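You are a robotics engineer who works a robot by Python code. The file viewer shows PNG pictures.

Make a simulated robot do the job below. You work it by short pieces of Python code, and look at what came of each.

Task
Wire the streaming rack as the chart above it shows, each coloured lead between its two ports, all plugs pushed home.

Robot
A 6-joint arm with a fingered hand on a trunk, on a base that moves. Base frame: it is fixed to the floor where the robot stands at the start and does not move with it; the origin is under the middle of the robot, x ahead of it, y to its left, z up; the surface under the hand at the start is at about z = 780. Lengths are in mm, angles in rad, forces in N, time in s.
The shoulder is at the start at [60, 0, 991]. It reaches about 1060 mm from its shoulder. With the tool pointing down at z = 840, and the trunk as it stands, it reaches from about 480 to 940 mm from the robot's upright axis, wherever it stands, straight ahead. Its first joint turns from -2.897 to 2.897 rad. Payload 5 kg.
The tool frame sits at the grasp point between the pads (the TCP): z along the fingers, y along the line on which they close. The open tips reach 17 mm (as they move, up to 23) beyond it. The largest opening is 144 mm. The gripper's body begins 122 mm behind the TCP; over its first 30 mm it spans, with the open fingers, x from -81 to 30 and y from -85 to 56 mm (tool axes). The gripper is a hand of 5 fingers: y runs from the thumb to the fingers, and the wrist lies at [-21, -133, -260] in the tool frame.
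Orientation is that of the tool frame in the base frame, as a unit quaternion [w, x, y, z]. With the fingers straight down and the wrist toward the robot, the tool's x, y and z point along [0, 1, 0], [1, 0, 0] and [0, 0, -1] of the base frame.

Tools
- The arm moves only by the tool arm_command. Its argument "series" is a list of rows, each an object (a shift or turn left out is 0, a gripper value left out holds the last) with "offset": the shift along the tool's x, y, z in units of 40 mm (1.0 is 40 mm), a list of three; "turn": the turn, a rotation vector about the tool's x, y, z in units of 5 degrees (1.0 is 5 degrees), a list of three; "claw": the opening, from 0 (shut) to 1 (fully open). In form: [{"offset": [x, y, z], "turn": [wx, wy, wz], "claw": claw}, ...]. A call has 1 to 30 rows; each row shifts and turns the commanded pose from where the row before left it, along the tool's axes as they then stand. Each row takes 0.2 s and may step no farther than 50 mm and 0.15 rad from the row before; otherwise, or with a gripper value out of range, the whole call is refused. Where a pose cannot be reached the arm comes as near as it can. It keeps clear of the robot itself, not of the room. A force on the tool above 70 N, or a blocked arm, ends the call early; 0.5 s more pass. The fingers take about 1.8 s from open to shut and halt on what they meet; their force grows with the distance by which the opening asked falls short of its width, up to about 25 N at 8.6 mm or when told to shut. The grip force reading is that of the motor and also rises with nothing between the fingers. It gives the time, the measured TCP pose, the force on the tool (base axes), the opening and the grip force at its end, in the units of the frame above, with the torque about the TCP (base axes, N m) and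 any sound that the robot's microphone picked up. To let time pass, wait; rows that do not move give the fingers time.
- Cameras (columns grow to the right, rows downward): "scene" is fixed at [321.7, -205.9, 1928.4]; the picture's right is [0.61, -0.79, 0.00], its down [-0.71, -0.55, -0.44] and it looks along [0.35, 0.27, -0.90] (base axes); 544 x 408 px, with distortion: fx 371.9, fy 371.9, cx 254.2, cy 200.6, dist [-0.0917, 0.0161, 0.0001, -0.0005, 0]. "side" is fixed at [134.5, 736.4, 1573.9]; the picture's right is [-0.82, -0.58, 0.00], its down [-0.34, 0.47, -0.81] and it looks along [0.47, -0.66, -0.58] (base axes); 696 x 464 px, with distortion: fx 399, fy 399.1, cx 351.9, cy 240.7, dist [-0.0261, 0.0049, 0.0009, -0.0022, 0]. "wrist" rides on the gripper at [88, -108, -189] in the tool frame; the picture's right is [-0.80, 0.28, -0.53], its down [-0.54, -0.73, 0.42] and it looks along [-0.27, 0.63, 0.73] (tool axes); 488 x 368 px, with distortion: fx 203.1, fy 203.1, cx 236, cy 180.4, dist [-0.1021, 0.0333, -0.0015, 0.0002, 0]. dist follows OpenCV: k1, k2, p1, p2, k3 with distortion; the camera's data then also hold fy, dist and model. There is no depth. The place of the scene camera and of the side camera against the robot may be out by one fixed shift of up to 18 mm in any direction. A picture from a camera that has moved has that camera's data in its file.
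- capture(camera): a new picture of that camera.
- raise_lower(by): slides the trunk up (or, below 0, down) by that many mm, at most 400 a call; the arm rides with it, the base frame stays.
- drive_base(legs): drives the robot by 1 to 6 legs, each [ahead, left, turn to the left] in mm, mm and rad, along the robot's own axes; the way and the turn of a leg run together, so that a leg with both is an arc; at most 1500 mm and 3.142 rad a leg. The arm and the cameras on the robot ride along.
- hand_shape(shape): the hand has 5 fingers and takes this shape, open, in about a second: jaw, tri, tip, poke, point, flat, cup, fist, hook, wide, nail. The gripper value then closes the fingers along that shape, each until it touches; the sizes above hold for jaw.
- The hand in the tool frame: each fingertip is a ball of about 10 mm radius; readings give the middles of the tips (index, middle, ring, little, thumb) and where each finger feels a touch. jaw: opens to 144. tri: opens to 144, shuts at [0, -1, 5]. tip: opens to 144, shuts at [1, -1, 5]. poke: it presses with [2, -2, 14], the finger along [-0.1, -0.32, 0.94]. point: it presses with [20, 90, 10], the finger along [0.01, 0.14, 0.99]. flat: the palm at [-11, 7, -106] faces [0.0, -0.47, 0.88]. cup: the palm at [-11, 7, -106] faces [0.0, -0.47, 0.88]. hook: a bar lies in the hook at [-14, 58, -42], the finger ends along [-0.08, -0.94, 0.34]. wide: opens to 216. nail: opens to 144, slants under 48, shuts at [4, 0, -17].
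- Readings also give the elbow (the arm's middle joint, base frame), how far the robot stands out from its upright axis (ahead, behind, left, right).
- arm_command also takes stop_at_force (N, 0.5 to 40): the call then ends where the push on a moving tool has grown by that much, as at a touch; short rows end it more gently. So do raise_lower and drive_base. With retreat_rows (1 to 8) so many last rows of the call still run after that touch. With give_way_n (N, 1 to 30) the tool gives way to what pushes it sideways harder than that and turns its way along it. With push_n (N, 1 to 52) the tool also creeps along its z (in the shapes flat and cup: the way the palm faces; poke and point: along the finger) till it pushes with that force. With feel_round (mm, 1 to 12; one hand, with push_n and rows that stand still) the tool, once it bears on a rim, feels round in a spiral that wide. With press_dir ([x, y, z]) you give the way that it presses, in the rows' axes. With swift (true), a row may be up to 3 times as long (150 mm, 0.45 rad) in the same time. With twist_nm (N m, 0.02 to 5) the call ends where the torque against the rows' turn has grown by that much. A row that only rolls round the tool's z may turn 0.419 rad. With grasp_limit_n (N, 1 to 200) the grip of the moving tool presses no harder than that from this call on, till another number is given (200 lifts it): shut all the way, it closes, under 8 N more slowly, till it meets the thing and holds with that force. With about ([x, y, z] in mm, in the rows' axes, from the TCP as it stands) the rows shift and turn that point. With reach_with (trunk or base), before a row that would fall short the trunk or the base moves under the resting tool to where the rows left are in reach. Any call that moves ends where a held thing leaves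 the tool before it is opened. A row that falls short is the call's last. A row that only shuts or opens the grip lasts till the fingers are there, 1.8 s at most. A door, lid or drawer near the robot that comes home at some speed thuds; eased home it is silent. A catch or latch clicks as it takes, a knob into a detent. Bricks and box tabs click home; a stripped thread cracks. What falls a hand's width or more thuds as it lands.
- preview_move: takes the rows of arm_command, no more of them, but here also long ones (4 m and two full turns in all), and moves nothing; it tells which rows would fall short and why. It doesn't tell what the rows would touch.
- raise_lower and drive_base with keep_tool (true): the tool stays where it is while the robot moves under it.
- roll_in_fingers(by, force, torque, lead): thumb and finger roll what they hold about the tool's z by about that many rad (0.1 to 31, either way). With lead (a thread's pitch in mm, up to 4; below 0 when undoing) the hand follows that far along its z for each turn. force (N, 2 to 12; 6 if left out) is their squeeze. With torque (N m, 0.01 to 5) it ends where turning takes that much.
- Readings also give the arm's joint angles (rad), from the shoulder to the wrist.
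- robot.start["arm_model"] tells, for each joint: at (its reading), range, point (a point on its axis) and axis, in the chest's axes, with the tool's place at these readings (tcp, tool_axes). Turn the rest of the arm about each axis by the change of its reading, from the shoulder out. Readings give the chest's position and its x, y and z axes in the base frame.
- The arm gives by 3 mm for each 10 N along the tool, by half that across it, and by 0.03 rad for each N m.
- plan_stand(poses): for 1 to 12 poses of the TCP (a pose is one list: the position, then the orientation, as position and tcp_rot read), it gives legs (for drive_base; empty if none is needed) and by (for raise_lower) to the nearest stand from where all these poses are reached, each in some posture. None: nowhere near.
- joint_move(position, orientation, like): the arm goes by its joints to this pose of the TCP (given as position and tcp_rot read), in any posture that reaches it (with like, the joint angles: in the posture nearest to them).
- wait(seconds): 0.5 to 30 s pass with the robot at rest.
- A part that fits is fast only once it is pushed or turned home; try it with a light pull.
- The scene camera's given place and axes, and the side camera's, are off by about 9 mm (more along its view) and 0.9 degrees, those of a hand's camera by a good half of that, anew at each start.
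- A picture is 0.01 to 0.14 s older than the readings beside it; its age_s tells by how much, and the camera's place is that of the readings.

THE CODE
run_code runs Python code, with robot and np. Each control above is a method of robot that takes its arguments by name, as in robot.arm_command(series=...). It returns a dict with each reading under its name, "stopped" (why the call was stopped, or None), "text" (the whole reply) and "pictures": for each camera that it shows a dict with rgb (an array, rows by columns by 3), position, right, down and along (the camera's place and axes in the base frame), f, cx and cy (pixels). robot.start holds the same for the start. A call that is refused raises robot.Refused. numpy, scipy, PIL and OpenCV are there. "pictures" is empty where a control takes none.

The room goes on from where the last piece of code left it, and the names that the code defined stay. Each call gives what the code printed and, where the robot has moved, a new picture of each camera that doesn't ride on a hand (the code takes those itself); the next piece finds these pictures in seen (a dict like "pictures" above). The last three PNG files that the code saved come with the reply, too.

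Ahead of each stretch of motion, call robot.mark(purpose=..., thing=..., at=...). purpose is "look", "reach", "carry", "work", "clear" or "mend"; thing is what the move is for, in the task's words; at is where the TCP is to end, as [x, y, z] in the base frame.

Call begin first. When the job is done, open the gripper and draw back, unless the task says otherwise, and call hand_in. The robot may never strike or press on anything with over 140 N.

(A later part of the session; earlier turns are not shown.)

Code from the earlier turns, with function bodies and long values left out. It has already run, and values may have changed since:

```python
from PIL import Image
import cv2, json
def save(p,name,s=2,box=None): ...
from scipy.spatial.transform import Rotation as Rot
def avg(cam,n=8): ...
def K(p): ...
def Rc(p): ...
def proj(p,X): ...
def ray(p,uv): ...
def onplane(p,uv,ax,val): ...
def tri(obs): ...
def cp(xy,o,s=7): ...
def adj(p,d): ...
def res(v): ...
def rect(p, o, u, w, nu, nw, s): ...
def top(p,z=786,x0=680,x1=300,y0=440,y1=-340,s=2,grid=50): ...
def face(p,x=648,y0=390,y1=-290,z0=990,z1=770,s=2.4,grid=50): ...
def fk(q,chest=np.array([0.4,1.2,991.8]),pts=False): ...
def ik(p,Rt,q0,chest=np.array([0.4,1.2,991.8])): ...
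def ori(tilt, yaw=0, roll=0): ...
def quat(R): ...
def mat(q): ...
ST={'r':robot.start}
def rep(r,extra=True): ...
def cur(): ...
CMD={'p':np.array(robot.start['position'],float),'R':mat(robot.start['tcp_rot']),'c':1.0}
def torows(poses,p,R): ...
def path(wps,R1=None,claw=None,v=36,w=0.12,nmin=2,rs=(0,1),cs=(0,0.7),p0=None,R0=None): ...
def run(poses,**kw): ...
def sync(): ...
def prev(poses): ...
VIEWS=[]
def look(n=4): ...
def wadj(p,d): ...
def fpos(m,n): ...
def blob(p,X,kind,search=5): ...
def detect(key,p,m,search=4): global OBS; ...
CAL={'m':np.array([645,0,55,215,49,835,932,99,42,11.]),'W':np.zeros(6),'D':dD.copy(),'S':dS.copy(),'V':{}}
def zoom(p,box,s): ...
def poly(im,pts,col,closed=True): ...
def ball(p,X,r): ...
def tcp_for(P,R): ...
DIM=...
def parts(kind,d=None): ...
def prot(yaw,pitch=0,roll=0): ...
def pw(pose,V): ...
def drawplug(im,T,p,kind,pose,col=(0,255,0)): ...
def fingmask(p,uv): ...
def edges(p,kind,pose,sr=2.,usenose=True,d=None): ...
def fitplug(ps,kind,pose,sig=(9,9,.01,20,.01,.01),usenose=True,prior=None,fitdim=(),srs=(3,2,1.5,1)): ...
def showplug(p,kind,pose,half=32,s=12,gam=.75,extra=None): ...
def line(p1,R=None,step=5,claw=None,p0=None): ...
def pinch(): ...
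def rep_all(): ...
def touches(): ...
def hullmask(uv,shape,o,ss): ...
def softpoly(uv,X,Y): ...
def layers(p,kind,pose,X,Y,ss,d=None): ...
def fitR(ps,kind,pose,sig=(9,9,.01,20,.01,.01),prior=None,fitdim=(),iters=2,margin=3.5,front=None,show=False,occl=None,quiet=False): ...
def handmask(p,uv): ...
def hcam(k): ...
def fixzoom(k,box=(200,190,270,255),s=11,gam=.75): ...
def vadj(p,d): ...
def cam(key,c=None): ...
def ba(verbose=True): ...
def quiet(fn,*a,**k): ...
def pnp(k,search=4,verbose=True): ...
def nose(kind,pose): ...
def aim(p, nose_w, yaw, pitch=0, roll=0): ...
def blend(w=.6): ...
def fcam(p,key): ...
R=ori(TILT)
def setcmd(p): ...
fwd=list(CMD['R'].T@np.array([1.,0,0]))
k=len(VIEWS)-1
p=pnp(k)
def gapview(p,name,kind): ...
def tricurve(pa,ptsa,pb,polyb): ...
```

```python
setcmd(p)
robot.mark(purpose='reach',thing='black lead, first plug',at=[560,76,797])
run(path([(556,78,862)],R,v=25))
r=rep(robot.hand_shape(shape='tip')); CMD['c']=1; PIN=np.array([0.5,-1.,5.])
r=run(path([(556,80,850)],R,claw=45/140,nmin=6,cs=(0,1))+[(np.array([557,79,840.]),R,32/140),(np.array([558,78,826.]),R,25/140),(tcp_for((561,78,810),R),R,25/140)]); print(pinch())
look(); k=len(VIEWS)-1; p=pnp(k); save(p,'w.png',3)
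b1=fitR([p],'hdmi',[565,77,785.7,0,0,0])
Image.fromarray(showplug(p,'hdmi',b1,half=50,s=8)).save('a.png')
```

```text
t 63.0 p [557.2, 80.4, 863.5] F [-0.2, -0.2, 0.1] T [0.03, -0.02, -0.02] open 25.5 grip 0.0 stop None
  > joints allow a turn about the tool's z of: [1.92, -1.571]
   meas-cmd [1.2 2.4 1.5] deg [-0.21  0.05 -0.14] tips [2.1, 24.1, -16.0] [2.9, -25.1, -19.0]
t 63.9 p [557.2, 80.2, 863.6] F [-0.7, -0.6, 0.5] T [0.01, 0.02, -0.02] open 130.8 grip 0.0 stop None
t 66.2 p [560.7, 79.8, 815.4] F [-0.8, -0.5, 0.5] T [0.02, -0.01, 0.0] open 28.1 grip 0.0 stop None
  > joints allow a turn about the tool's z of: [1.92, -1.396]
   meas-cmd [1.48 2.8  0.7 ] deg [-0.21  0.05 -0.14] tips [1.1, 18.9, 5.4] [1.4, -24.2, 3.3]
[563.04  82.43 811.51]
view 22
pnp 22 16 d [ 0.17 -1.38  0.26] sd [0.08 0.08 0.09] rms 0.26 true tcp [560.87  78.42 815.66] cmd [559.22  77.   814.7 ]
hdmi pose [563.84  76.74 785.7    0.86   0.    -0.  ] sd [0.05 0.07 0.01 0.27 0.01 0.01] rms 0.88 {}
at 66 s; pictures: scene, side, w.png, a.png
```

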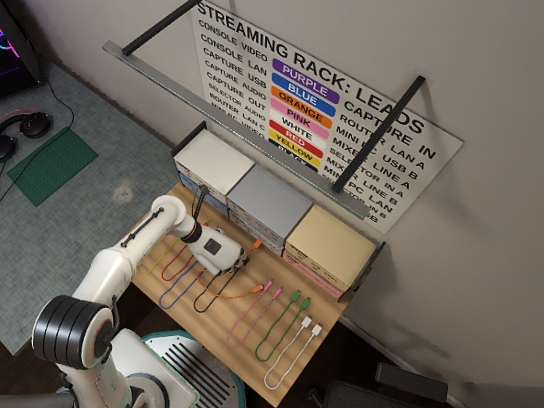

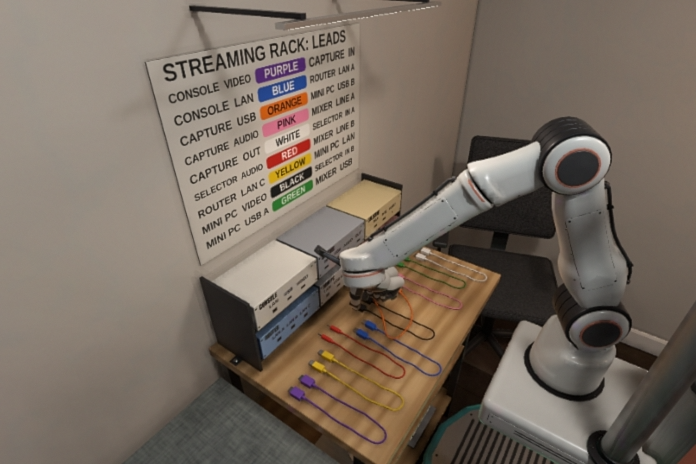

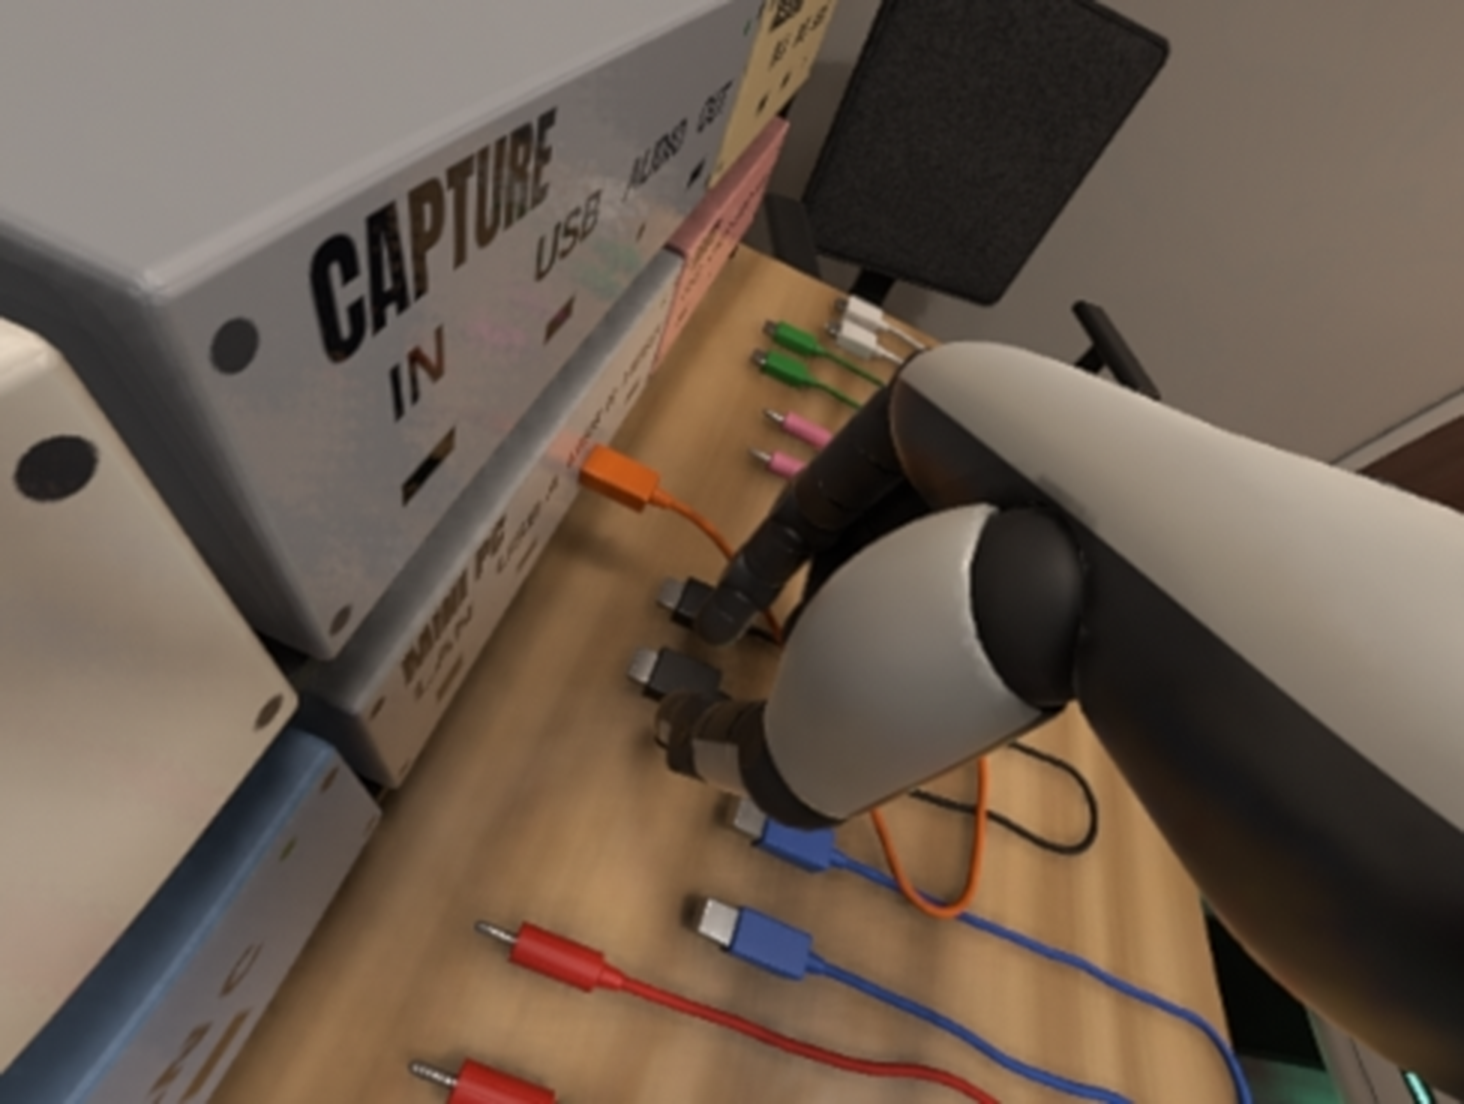

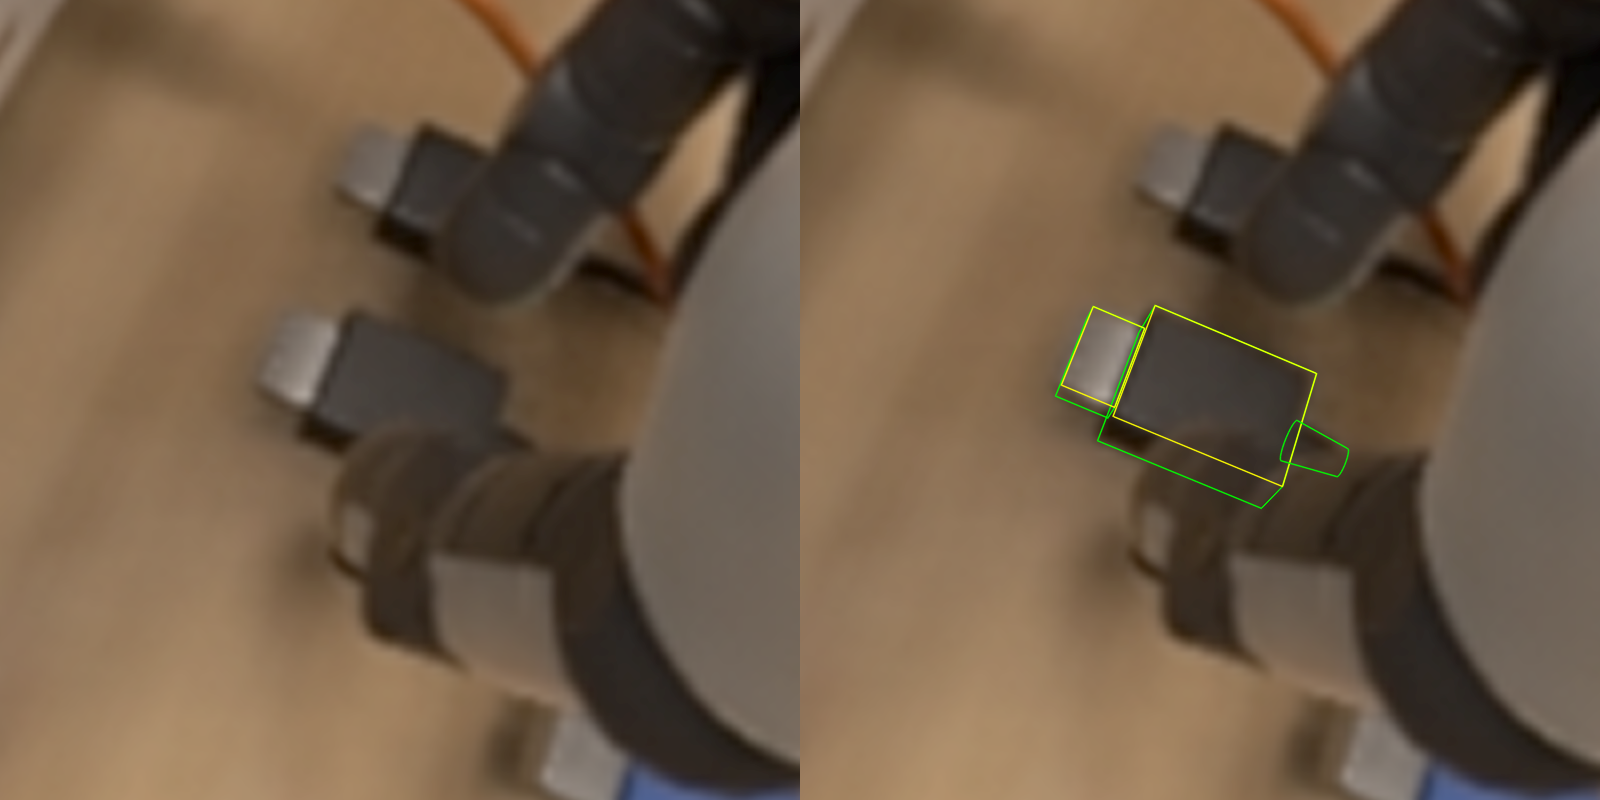

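```python
setcmd(p); tg=np.array([558.7,78.6,806])
r=run(line(tg,R,step=5)+line(tg-[0,0,14],R,step=2,p0=tg),stop_at_force=4); print(pinch()); touches()
look(); k=len(VIEWS)-1; p=pnp(k)
b1=fitR([p],'hdmi',[565,77,785.7,0,0,0])
Image.fromarray(showplug(p,'hdmi',b1,half=50,s=8)).save('a.png')
```

```text
t 68.3 p [559.5, 80.0, 799.1] F [0.4, 0.9, 1.5] T [-0.01, -0.01, 0.0] open 25.8 grip 0.0 stop stopped in row 8: the force on the tool changed by as much as was asked; the commanded pose now lies on the row's line, as far along as the tool got
  > joints allow a turn about the tool's z of: [1.92, -1.571]
  > stopped in row 8: the force on the tool changed by as much as was asked; the commanded pose now lies on the row's line, as far along as the tool got
   meas-cmd [0.8 1.4 7.1] deg [-0.21  0.05 -0.14] tips [0.0, 24.5, 5.8] [-0.2, -24.2, 4.4]
[560.72  79.83 794.15]
view 23
pnp 23 14 d [-0.9  -0.99 -0.77] sd [0.11 0.08 0.06] rms 0.36 true tcp [558.6   79.01 798.33] cmd [558.7  78.6 792. ]
hdmi pose [565.2   76.81 785.7    0.82  -0.    -0.  ] sd [0.05 0.04 0.01 0.21 0.01 0.01] rms 1.03 {}
at 68 s; pictures: scene, side, a.png
```

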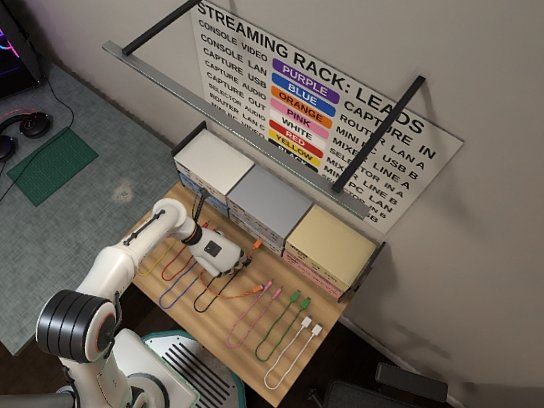

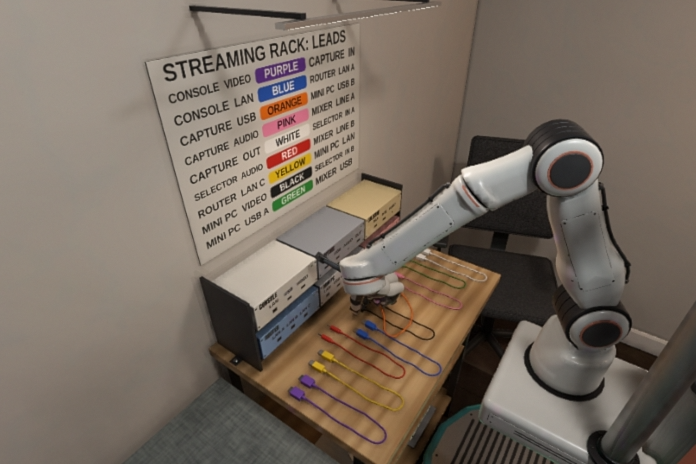

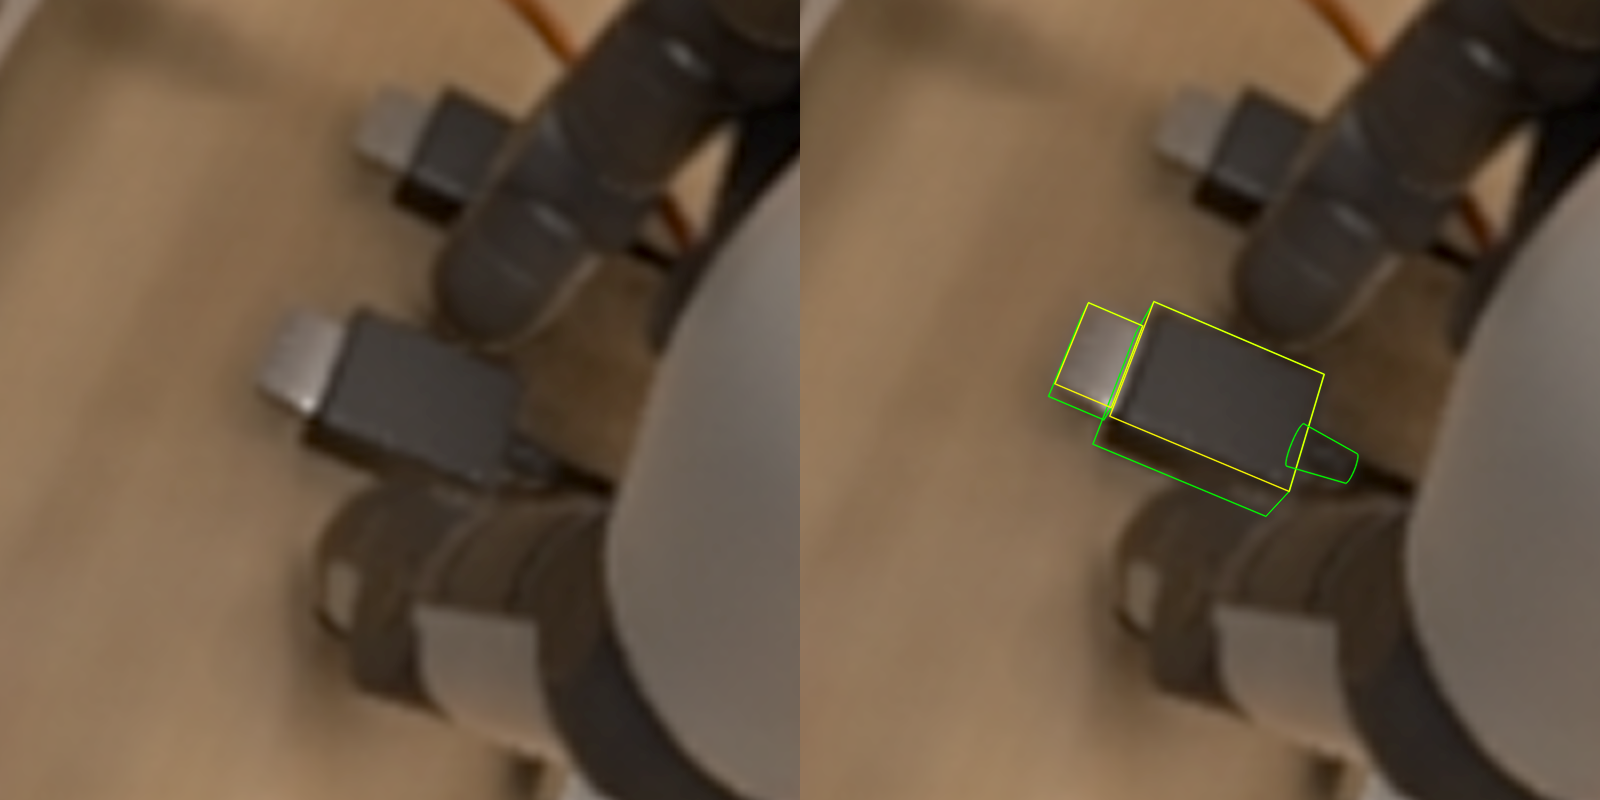

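```python
setcmd(p); p0=CMD['p'].copy(); Rr=CMD['R']; down=list(Rr.T@np.array([0,0,-1.]))
r=run([(p0+[0,-1.5,0],Rr,None)]*2+[(p0+[0,-1.5,0],Rr,0.0)]*3,grasp_limit_n=12,push_n=6,press_dir=down); print(pinch()); touches()
look(); kA=len(VIEWS)-1; pA=pnp(kA)
robot.mark(purpose='carry',thing='black lead, first plug',at=[560,0,850])
setcmd(pA); p0=CMD['p'].copy()
r=run([(p0+[0,0,d],Rr,0.0) for d in(2,6,12)]); print(pinch()); touches()
look(); k=len(VIEWS)-1; p=pnp(k)
Image.fromarray(np.hstack([fixzoom(kA),fixzoom(k)])).save('a.png')
```

```text
t 70.6 p [559.3, 77.3, 797.9] F [1.1, 1.8, 4.8] T [0.08, 0.01, -0.02] open 10.4 grip 11.9 stop None
  > mean force: [-0.1, 2.0, 6.15]
  > touch: [[0.1, 7.6, 6.3], -, -, -, [-0.9, -13.9, 8.5]]
  > joints allow a turn about the tool's z of: [1.92, -1.571]
   meas-cmd [ 0.7  -0.21 -0.43] deg [ 0.63 -0.26 -0.17] tips [1.8, 14.6, 6.0] [0.7, -19.8, 5.2]
[561.99  79.92 792.84]
touch world [[561.0, 69.7, 791.8], None, None, None, [560.7, 91.2, 789.6]]
view 24
pnp 24 16 d [ 0.03  0.74 -0.09] sd [0.09 0.06 0.05] rms 0.37 true tcp [559.33  78.04 797.81] cmd [558.6   77.51 798.33]
t 71.6 p [560.0, 76.4, 808.5] F [-0.9, -0.3, 0.2] T [0.02, -0.02, 0.0] open 8.2 grip 5.5 stop None
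  > touch: [[0.2, 8.7, 6.8], -, -, -, [-0.4, -11.3, 7.8]]
  > joints allow a turn about the tool's z of: [1.92, -1.571]
   meas-cmd [ 0.67 -1.64 -1.31] deg [-0.18 -0.03 -0.16] tips [0.6, 15.9, 7.0] [-0.4, -20.0, 5.1]
[561.67  78.4  802.67]
touch world [[561.9, 67.6, 802.0], None, None, None, [561.7, 87.6, 800.8]]
view 25
pnp 25 16 d [ 0.24  0.43 -0.85] sd [0.09 0.08 0.07] rms 0.33 true tcp [560.24  76.83 807.65] cmd [559.33  78.04 809.81]
at 72 s; pictures: scene, side, a.png
```

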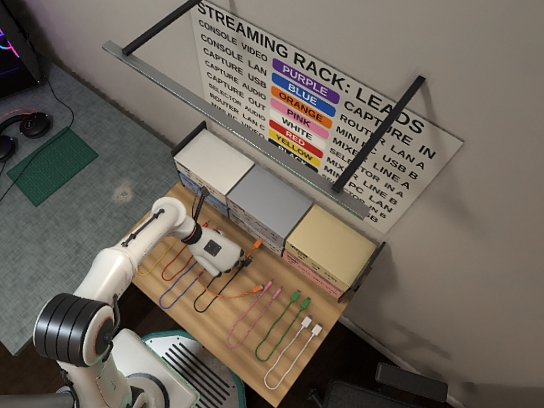

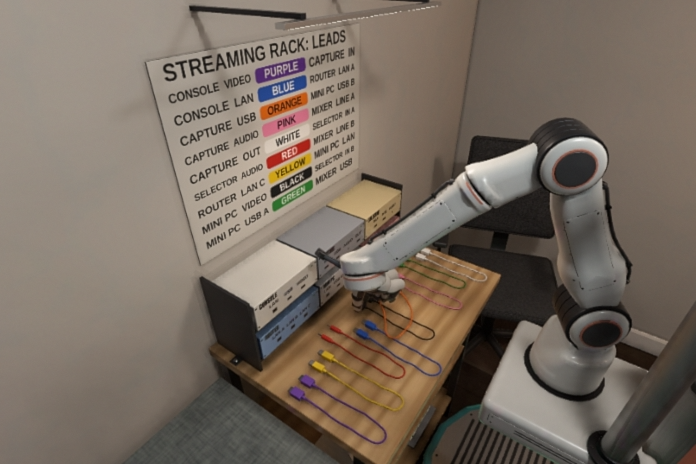

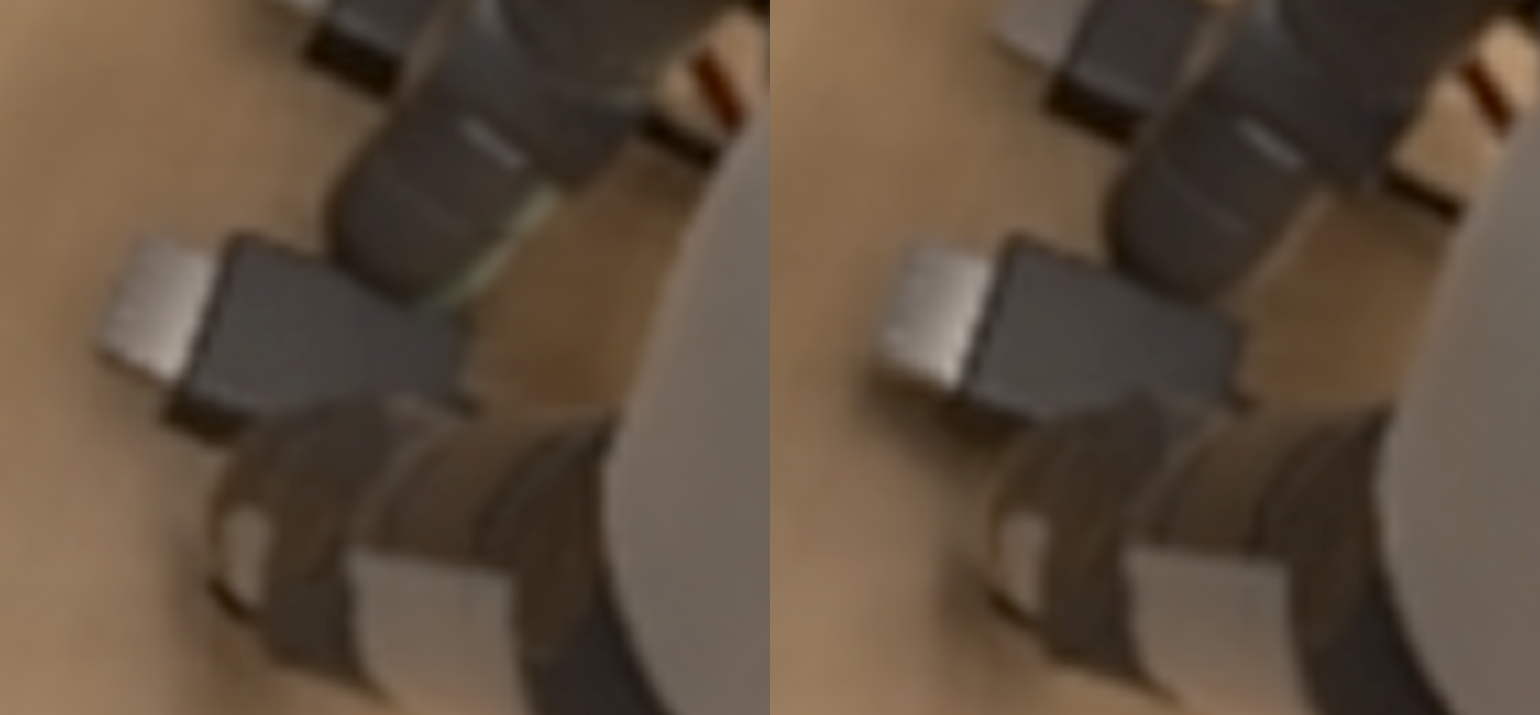

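```python
qA=fitR([pA],'hdmi',[565,78,785.7,0,0,0]); print(qA[:3]-pA['tcp'])
setcmd(p)
r=run(path([(552,76,850),(545,55,874),(545,10,872),(550,-16,849)],R,claw=0.,v=30)); touches()
look(6); k=len(VIEWS)-1; p=pnp(k); save(p,'w.png',3)
d=qA[:3]-pA['tcp']
b=fitR([p],'hdmi',[*(p['tcp']+d),0,0,0],sig=(5,5,.01,10,.01,.01)); print(b[:3]-p['tcp'],nose('hdmi',b)-p['tcp'])
b2=fitR([p],'hdmi',b,sig=(5,5,.2,10,10,3)); print(b2[:3]-p['tcp'],nose('hdmi',b2)-p['tcp'])
Image.fromarray(np.vstack([showplug(p,'hdmi',b,half=32,s=12),showplug(p,'hdmi',b2,half=32,s=12)])).save('a.png')
```

```text
hdmi pose [564.4   79.63 785.7    3.18   0.    -0.  ] sd [0.05 0.07 0.01 0.28 0.01 0.01] rms 0.70 {}
[  5.07   1.59 -12.11]
t 73.5 p [547.5, -15.6, 849.4] F [-0.1, 0.2, 0.5] T [-0.01, -0.04, 0.0] open 8.2 grip 5.9 stop None
  > touch: [[0.0, 9.0, 7.4], -, -, -, [-1.2, -11.1, 7.8]]
  > joints allow a turn about the tool's z of: [2.269, -1.222]
   meas-cmd [-2.5  0.4  0.4] deg [ 0.01  0.18 -0.11] tips [0.6, 15.9, 7.0] [0.5, -18.8, 5.4]
touch world [[549.4, -24.6, 842.2], None, None, None, [548.4, -4.5, 841.6]]
view 26
pnp 26 11 d [-0.63 -1.05 -0.46] sd [0.08 0.06 0.1 ] rms 0.20 true tcp [546.87 -16.65 848.94] cmd [550. -16. 849.]
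hdmi pose [552.04 -12.61 836.83  -0.09   0.    -0.  ] sd [0.05 0.06 0.01 0.25 0.01 0.01] rms 1.36 {}
[  5.17   4.04 -12.11] [ 27.37   4.   -12.11]
hdmi pose [552.15 -13.48 835.27   1.34   3.39  -1.44] sd [0.06 0.21 0.39 0.37 0.65 0.69] rms 1.36 {}
[  5.27   3.17 -13.67] [ 27.43   3.69 -12.36]
at 74 s; pictures: scene, side, w.png, a.png
```

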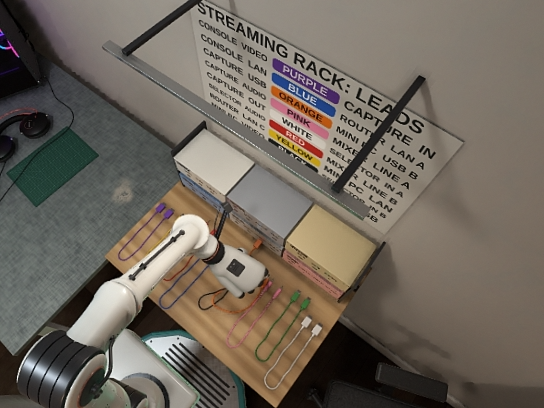

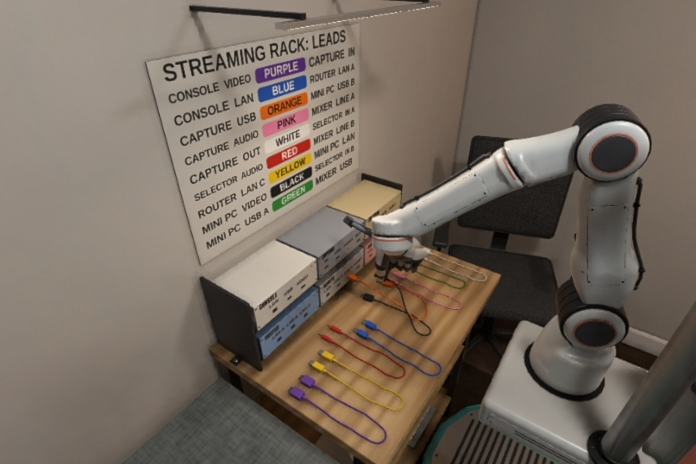

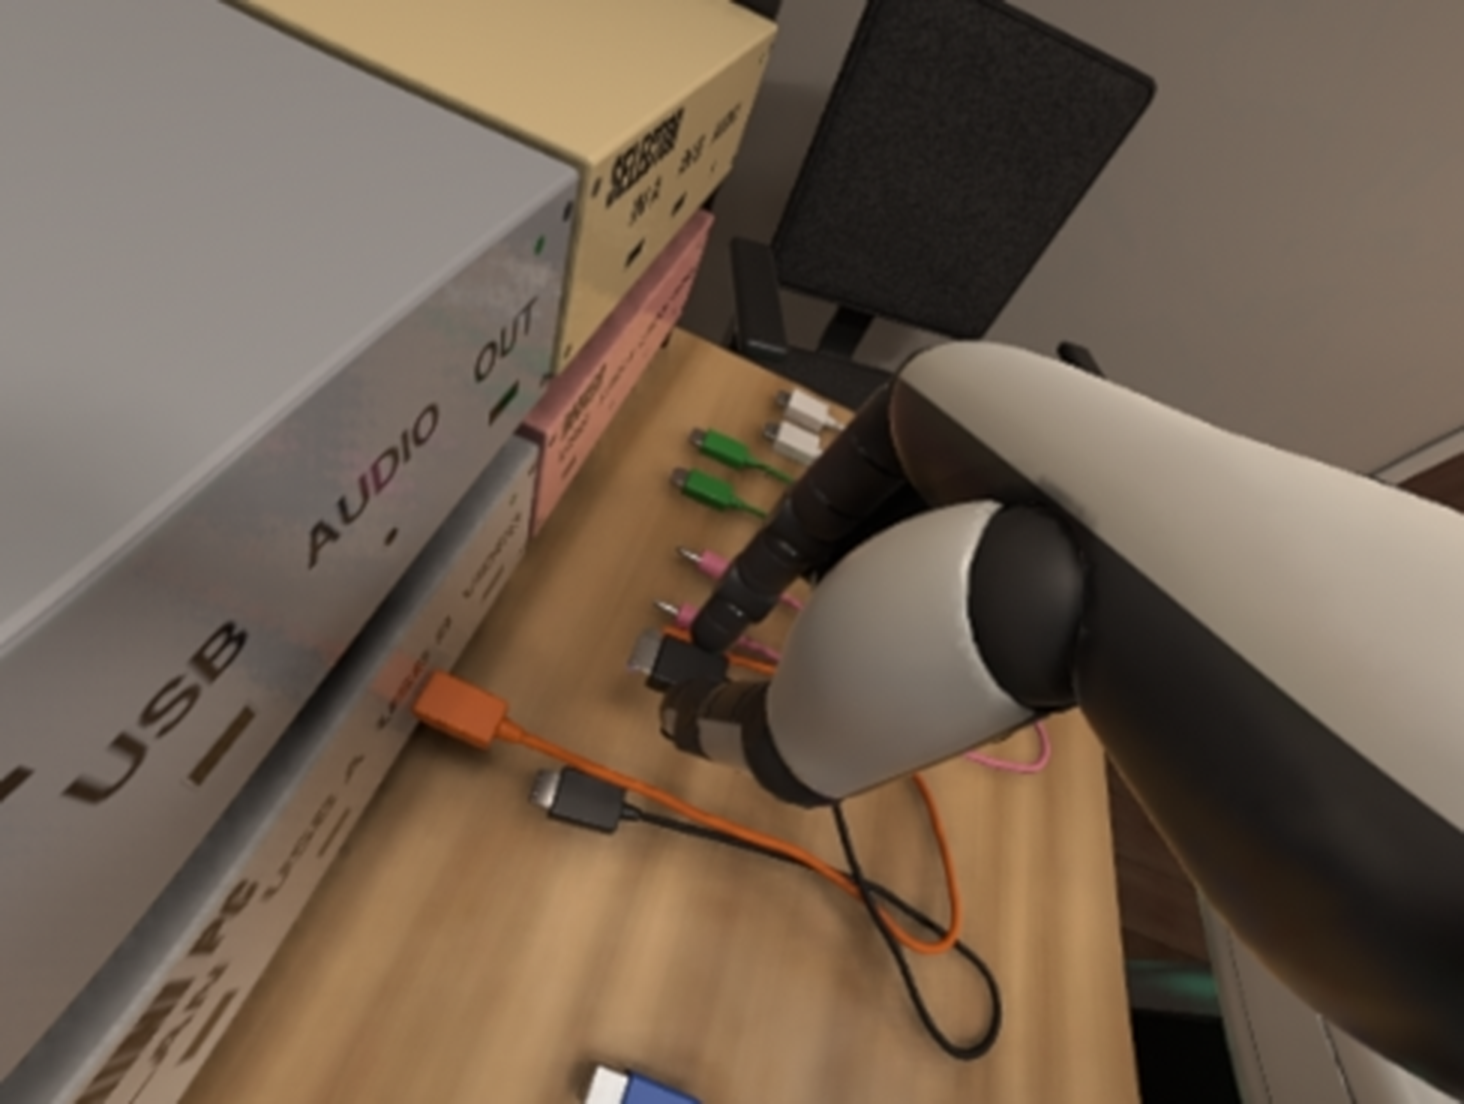

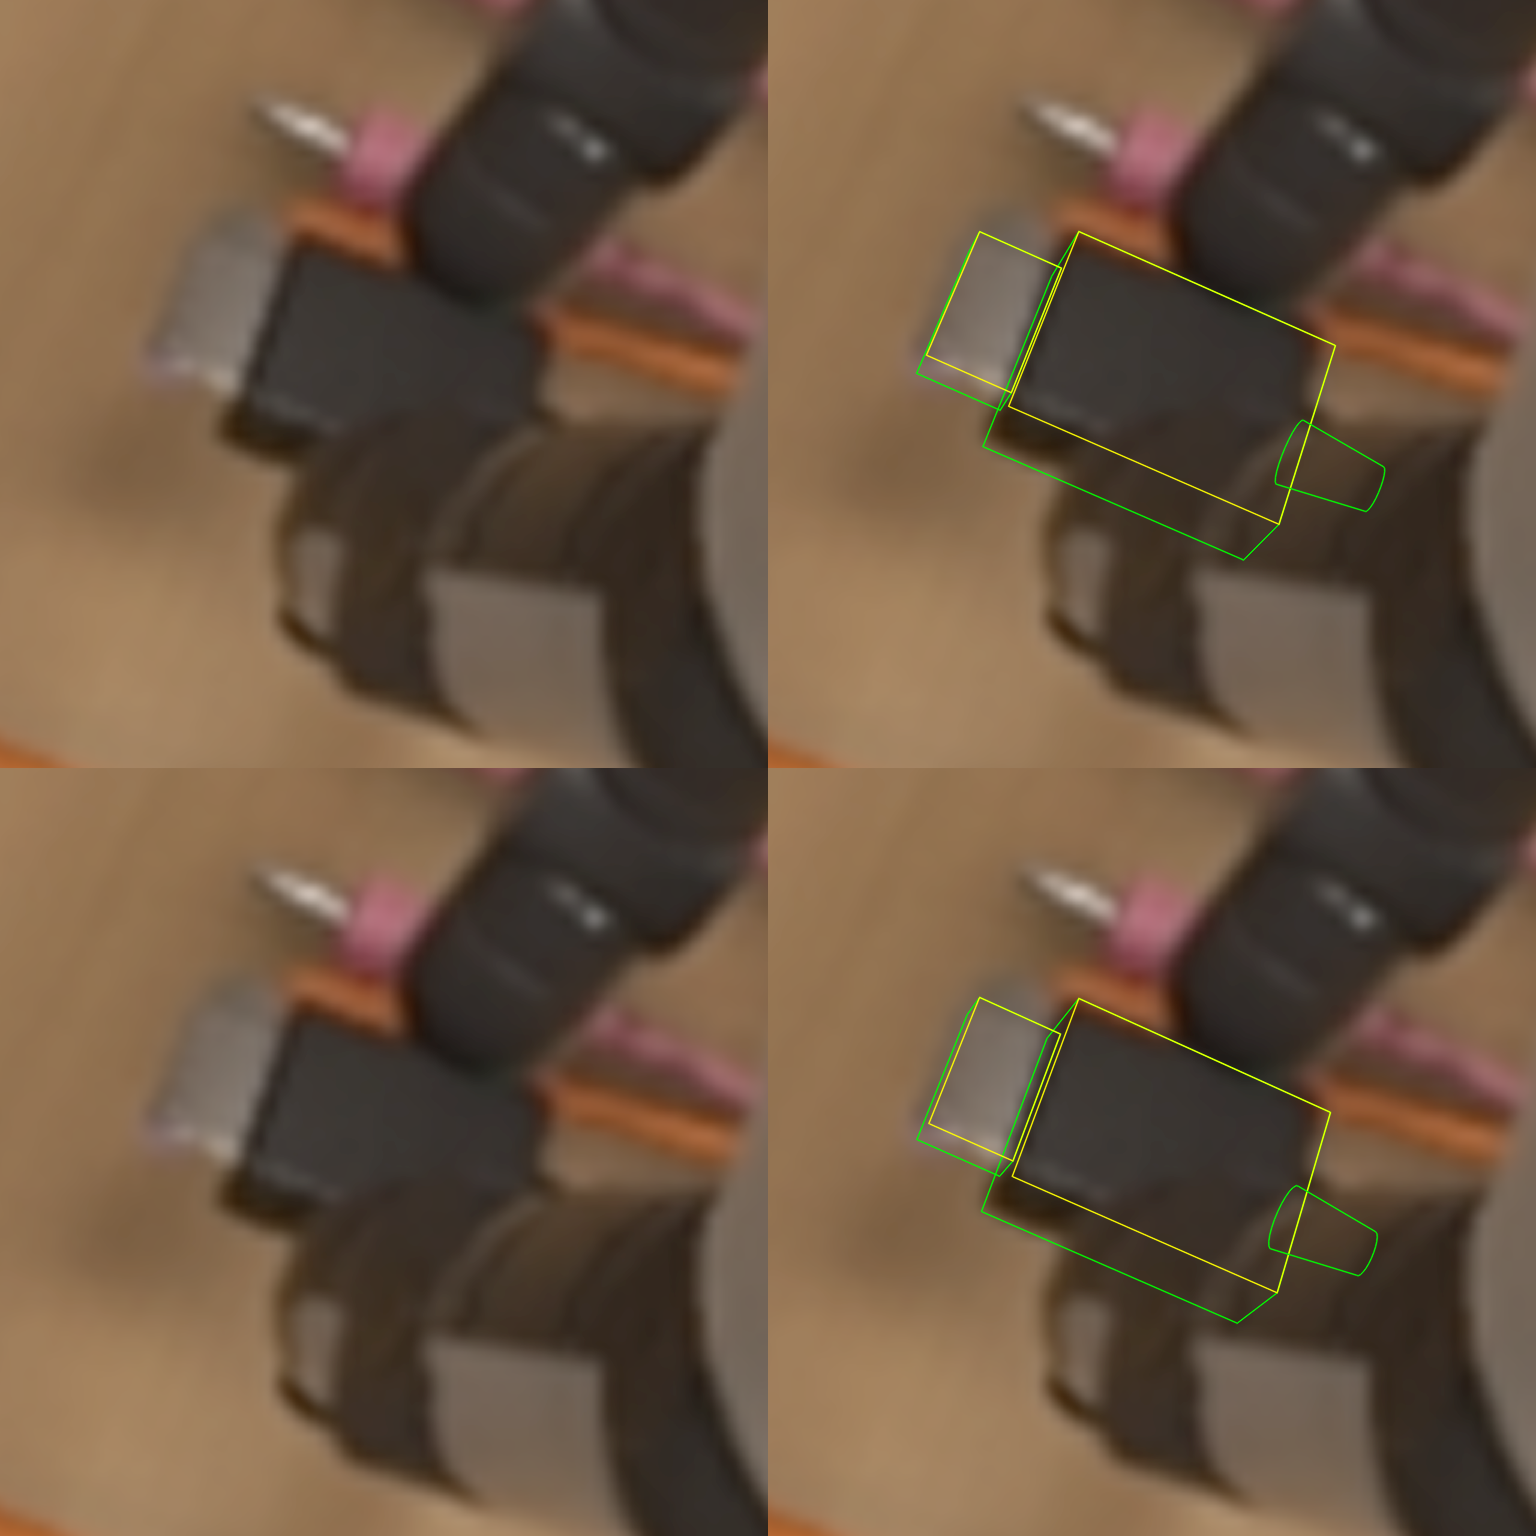

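```python
def gridzoom(k,box=(204,200,252,240),s=16,gam=.6):
    im,T=zoom(VIEWS[k],box,s); im=(255*(im/255.)**gam).astype(np.uint8); return im,T
ims=[]
for k in(23,24,25,26):
    im,T=gridzoom(k); h=hcam(k)
    q=[*(h['tcp']+[5.07,1.59,-12.11]),2,0,0]
    if k>23: drawplug(im,T,h,'hdmi',q)
    ims.append(im)
Image.fromarray(np.vstack([np.hstack(ims[:2]),np.hstack(ims[2:])])).save('a.png')
```

```text
at 74 s; pictures: a.png
```

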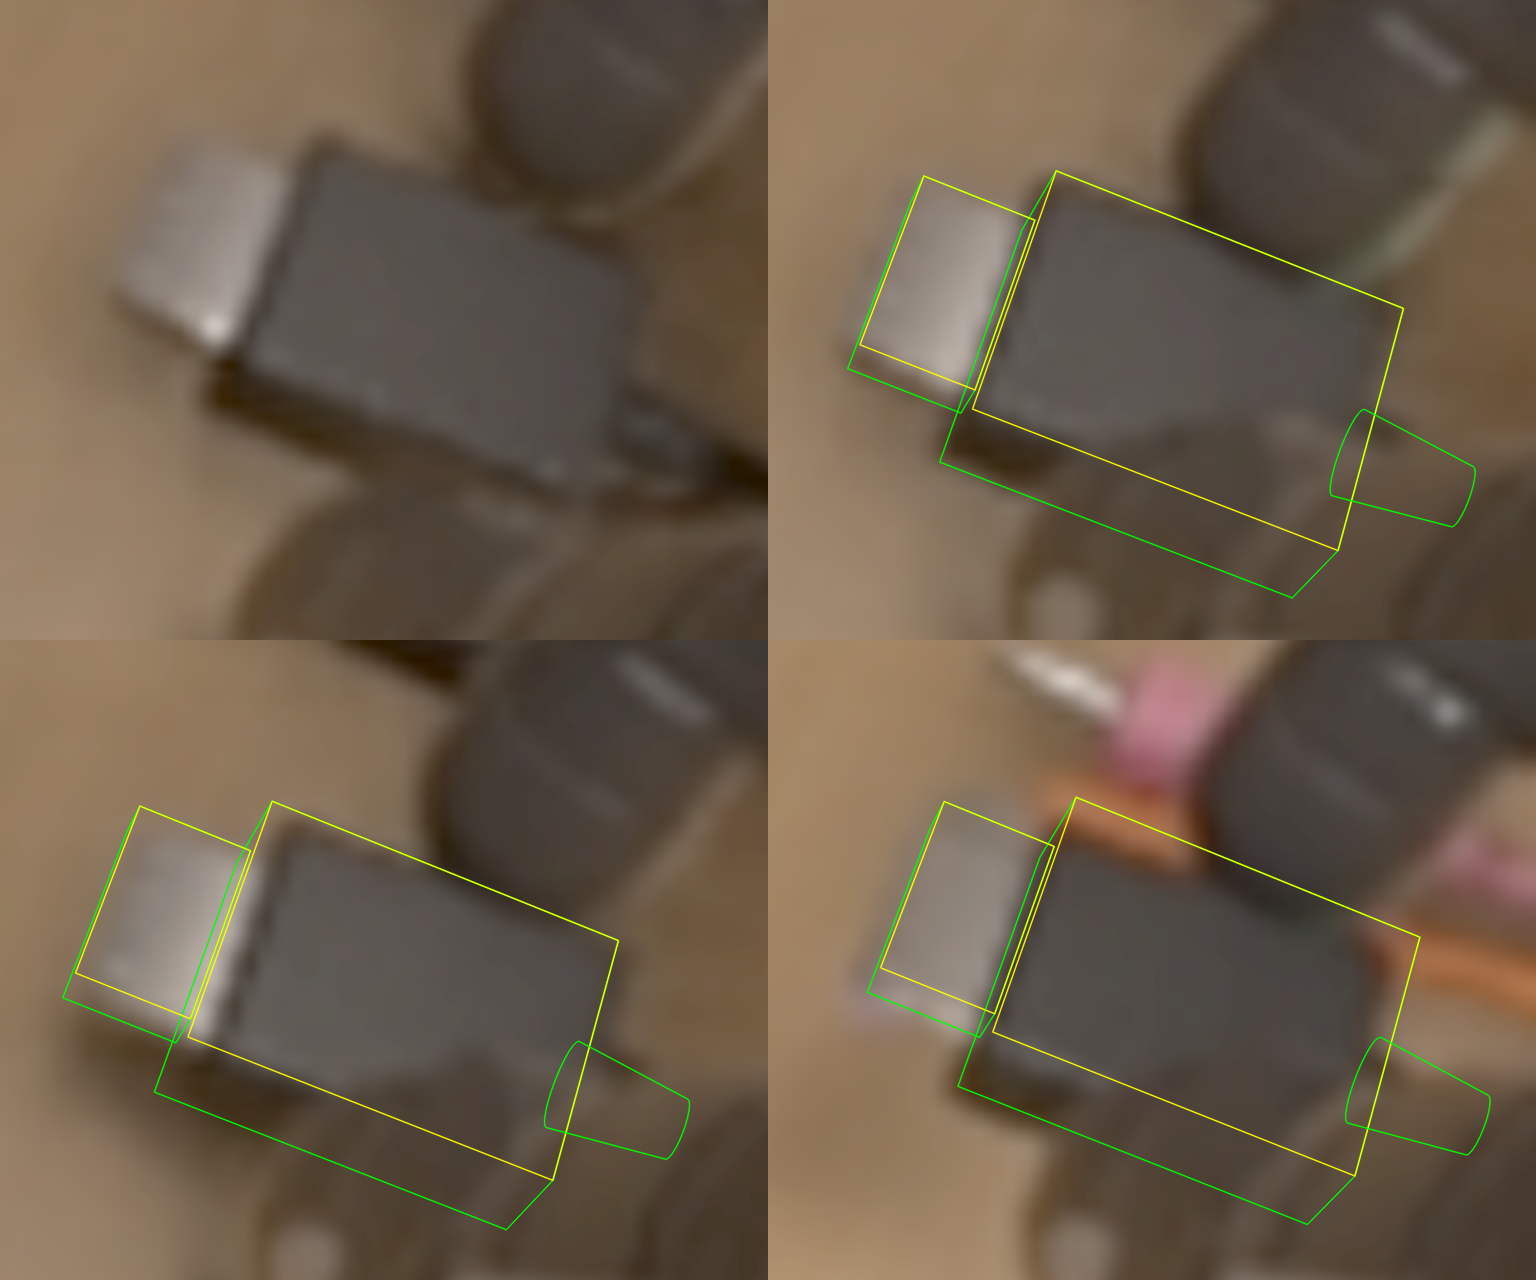

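```python
off=np.array([v['R'].T@(v['position']-v['tcp']) for v in VIEWS]); print(off.round(1).T)
rots=Rot.from_matrix([v['R'].T@Rc(v).T for v in VIEWS]); MR=rots.mean().as_matrix(); print(np.degrees((rots*rots.mean().inv()).as_rotvec()).round(2).T)
MT=np.median(off,0); print(MT)
```

```text
[[  85.8   88.5   87.2   89.7   90.    87.7   87.6   87.8   87.6   87.    88.2   87.6   86.1   86.3   86.2   87.    86.3   87.2   87.8   87.4   86.2   88.6
    86.8   87.8   87.3   86.1   88. ]
 [-108.4 -105.8 -107.9 -106.8 -107.2 -108.2 -105.8 -107.4 -107.1 -107.  -107.6 -108.1 -105.6 -107.  -107.3 -108.1 -107.2 -107.4 -105.9 -107.1 -105.6 -107.7
  -106.6 -106.5 -106.4 -107.  -108.7]
 [-187.1 -187.5 -186.3 -187.5 -188.  -187.5 -188.8 -187.3 -187.8 -189.5 -187.1 -188.3 -187.1 -187.3 -187.1 -189.4 -189.  -188.6 -187.7 -188.6 -188.3 -187.9
  -187.9 -188.  -188.5 -188.9 -188.2]]
[[ 0.04  0.08 -0.11  0.08 -0.19 -0.14  0.03  0.05 -0.04 -0.01 -0.14  0.09  0.05  0.06 -0.04 -0.08 -0.02  0.    0.09  0.    0.09 -0.   -0.02  0.13  0.04  0.03
  -0.07]
 [ 0.03 -0.13 -0.08  0.01 -0.13  0.22  0.07 -0.06 -0.11 -0.05  0.02 -0.01 -0.18  0.01  0.11  0.04 -0.07  0.04 -0.13 -0.14 -0.04  0.08  0.2   0.18  0.07  0.
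   0.05]
 [-0.01  0.06 -0.05 -0.17 -0.02  0.1   0.12  0.04  0.01  0.07  0.05  0.01  0.01 -0.04  0.09 -0.15 -0.09 -0.   -0.09 -0.15 -0.14  0.06  0.08  0.    0.17  0.03
  -0.02]]
[  87.35 -107.1  -187.93]
at 74 s; pictures: none, as the robot has not moved
```

```python
MT=off.mean(0)
def tie(v):
    v.setdefault('tcp_read',v['tcp'].copy()); U,_,Vt=np.linalg.svd(Rc(v).T@MR.T); v['R']=U@Vt; v['tcp']=v['position']-v['R']@MT
for v in VIEWS: tie(v)
def look(n=5):
    p=avg('wrist',n); p['tcp'],p['R']=cur(); p['tips']=np.array(ST['r']['fingertips']); tie(p); VIEWS.append(p); return len(VIEWS)-1
for k in range(2,27):
    if k in CAL['V']: print(k,(cam(k)['tcp']-VIEWS[k]['tcp_read']).round(1),CAL['V'][k][:3].round(1))
qA=fitR([cam(23)],'hdmi',[565,77,785.7,0,0,0]); qA=fitR([cam(24)],'hdmi',[565,78,785.7,0,0,0]); print(qA[:3]-cam(24)['tcp'])
ims=[]; dA=cam(24)['R'].T@(qA[:3]-cam(24)['tcp']); RA=cam(24)['R'].T@prot(2.)
def inworld(h,d,Rp):
    e=Rot.from_matrix(h['R']@Rp).as_euler('ZYX',degrees=True); return [*(h['tcp']+h['R']@d),e[0],-e[1],e[2]]
for k in(23,24,25,26):
    im,T=gridzoom(k); h=cam(k)
    if k>23: drawplug(im,T,h,'hdmi',inworld(h,dA,RA))
    ims.append(im)
Image.fromarray(np.vstack([np.hstack(ims[:2]),np.hstack(ims[2:])])).save('a.png')
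```

```text
2 [ 0.3  0.3 -0.5] [ 0.1 -0.1  0.8]
3 [0.4 0.1 1. ] [-2.3  0.4  0.4]
4 [ 0.1 -0.3  1. ] [-1.6  0.2 -0.5]
5 [-0.3  0.5  0.1] [-1.3 -0.3  0.2]
6 [ 0.5 -0.  -0.3] [ 0.6  1.  -1. ]
7 [ 0.  -0.1  0.6] [-0.4 -0.6  1.2]
8 [ 0.3 -0.4  0.1] [ 0.5 -0.3  0.1]
10 [ 0.8 -0.1 -1.2] [-0.1 -0.2 -1. ]
11 [0.1 0.7 0.4] [-0.  -0.7  0.2]
13 [-0.7 -0.5 -0.1] [ 0.2 -0.6  0.8]
14 [-0.7  0.2 -1.1] [ 0.2 -0.  -0. ]
16 [-0.7 -0.3  0.4] [ 0.6 -0.2 -0.6]
17 [ 0.5  0.8 -0.2] [ 0.7  0.5 -0.7]
18 [ 0.2 -0.5 -0.1] [0.  0.5 0.1]
20 [-0.8 -1.  -0. ] [0.2 0.5 0. ]
21 [ 1.  -0.6 -0.6] [-0.3 -1.4 -0.8]
22 [ 0.2 -1.8 -0.1] [ 0.2 -1.4  0.3]
23 [ 0.2 -1.1 -1. ] [-0.9 -1.  -0.8]
24 [-0.2  0.4  0.2] [ 0.   0.7 -0.1]
25 [-1.3  0.5 -0.4] [ 0.2  0.4 -0.9]
26 [0.1 0.3 0. ] [-0.6 -1.1 -0.5]
hdmi pose [565.21  76.86 785.7    0.78  -0.    -0.  ] sd [0.05 0.04 0.01 0.22 0.01 0.01] rms 0.99 {}
hdmi pose [564.4   79.65 785.7    3.12   0.    -0.  ] sd [0.05 0.07 0.01 0.28 0.01 0.01] rms 0.70 {}
[  5.32   1.93 -12.39]
at 74 s; pictures: a.png
```

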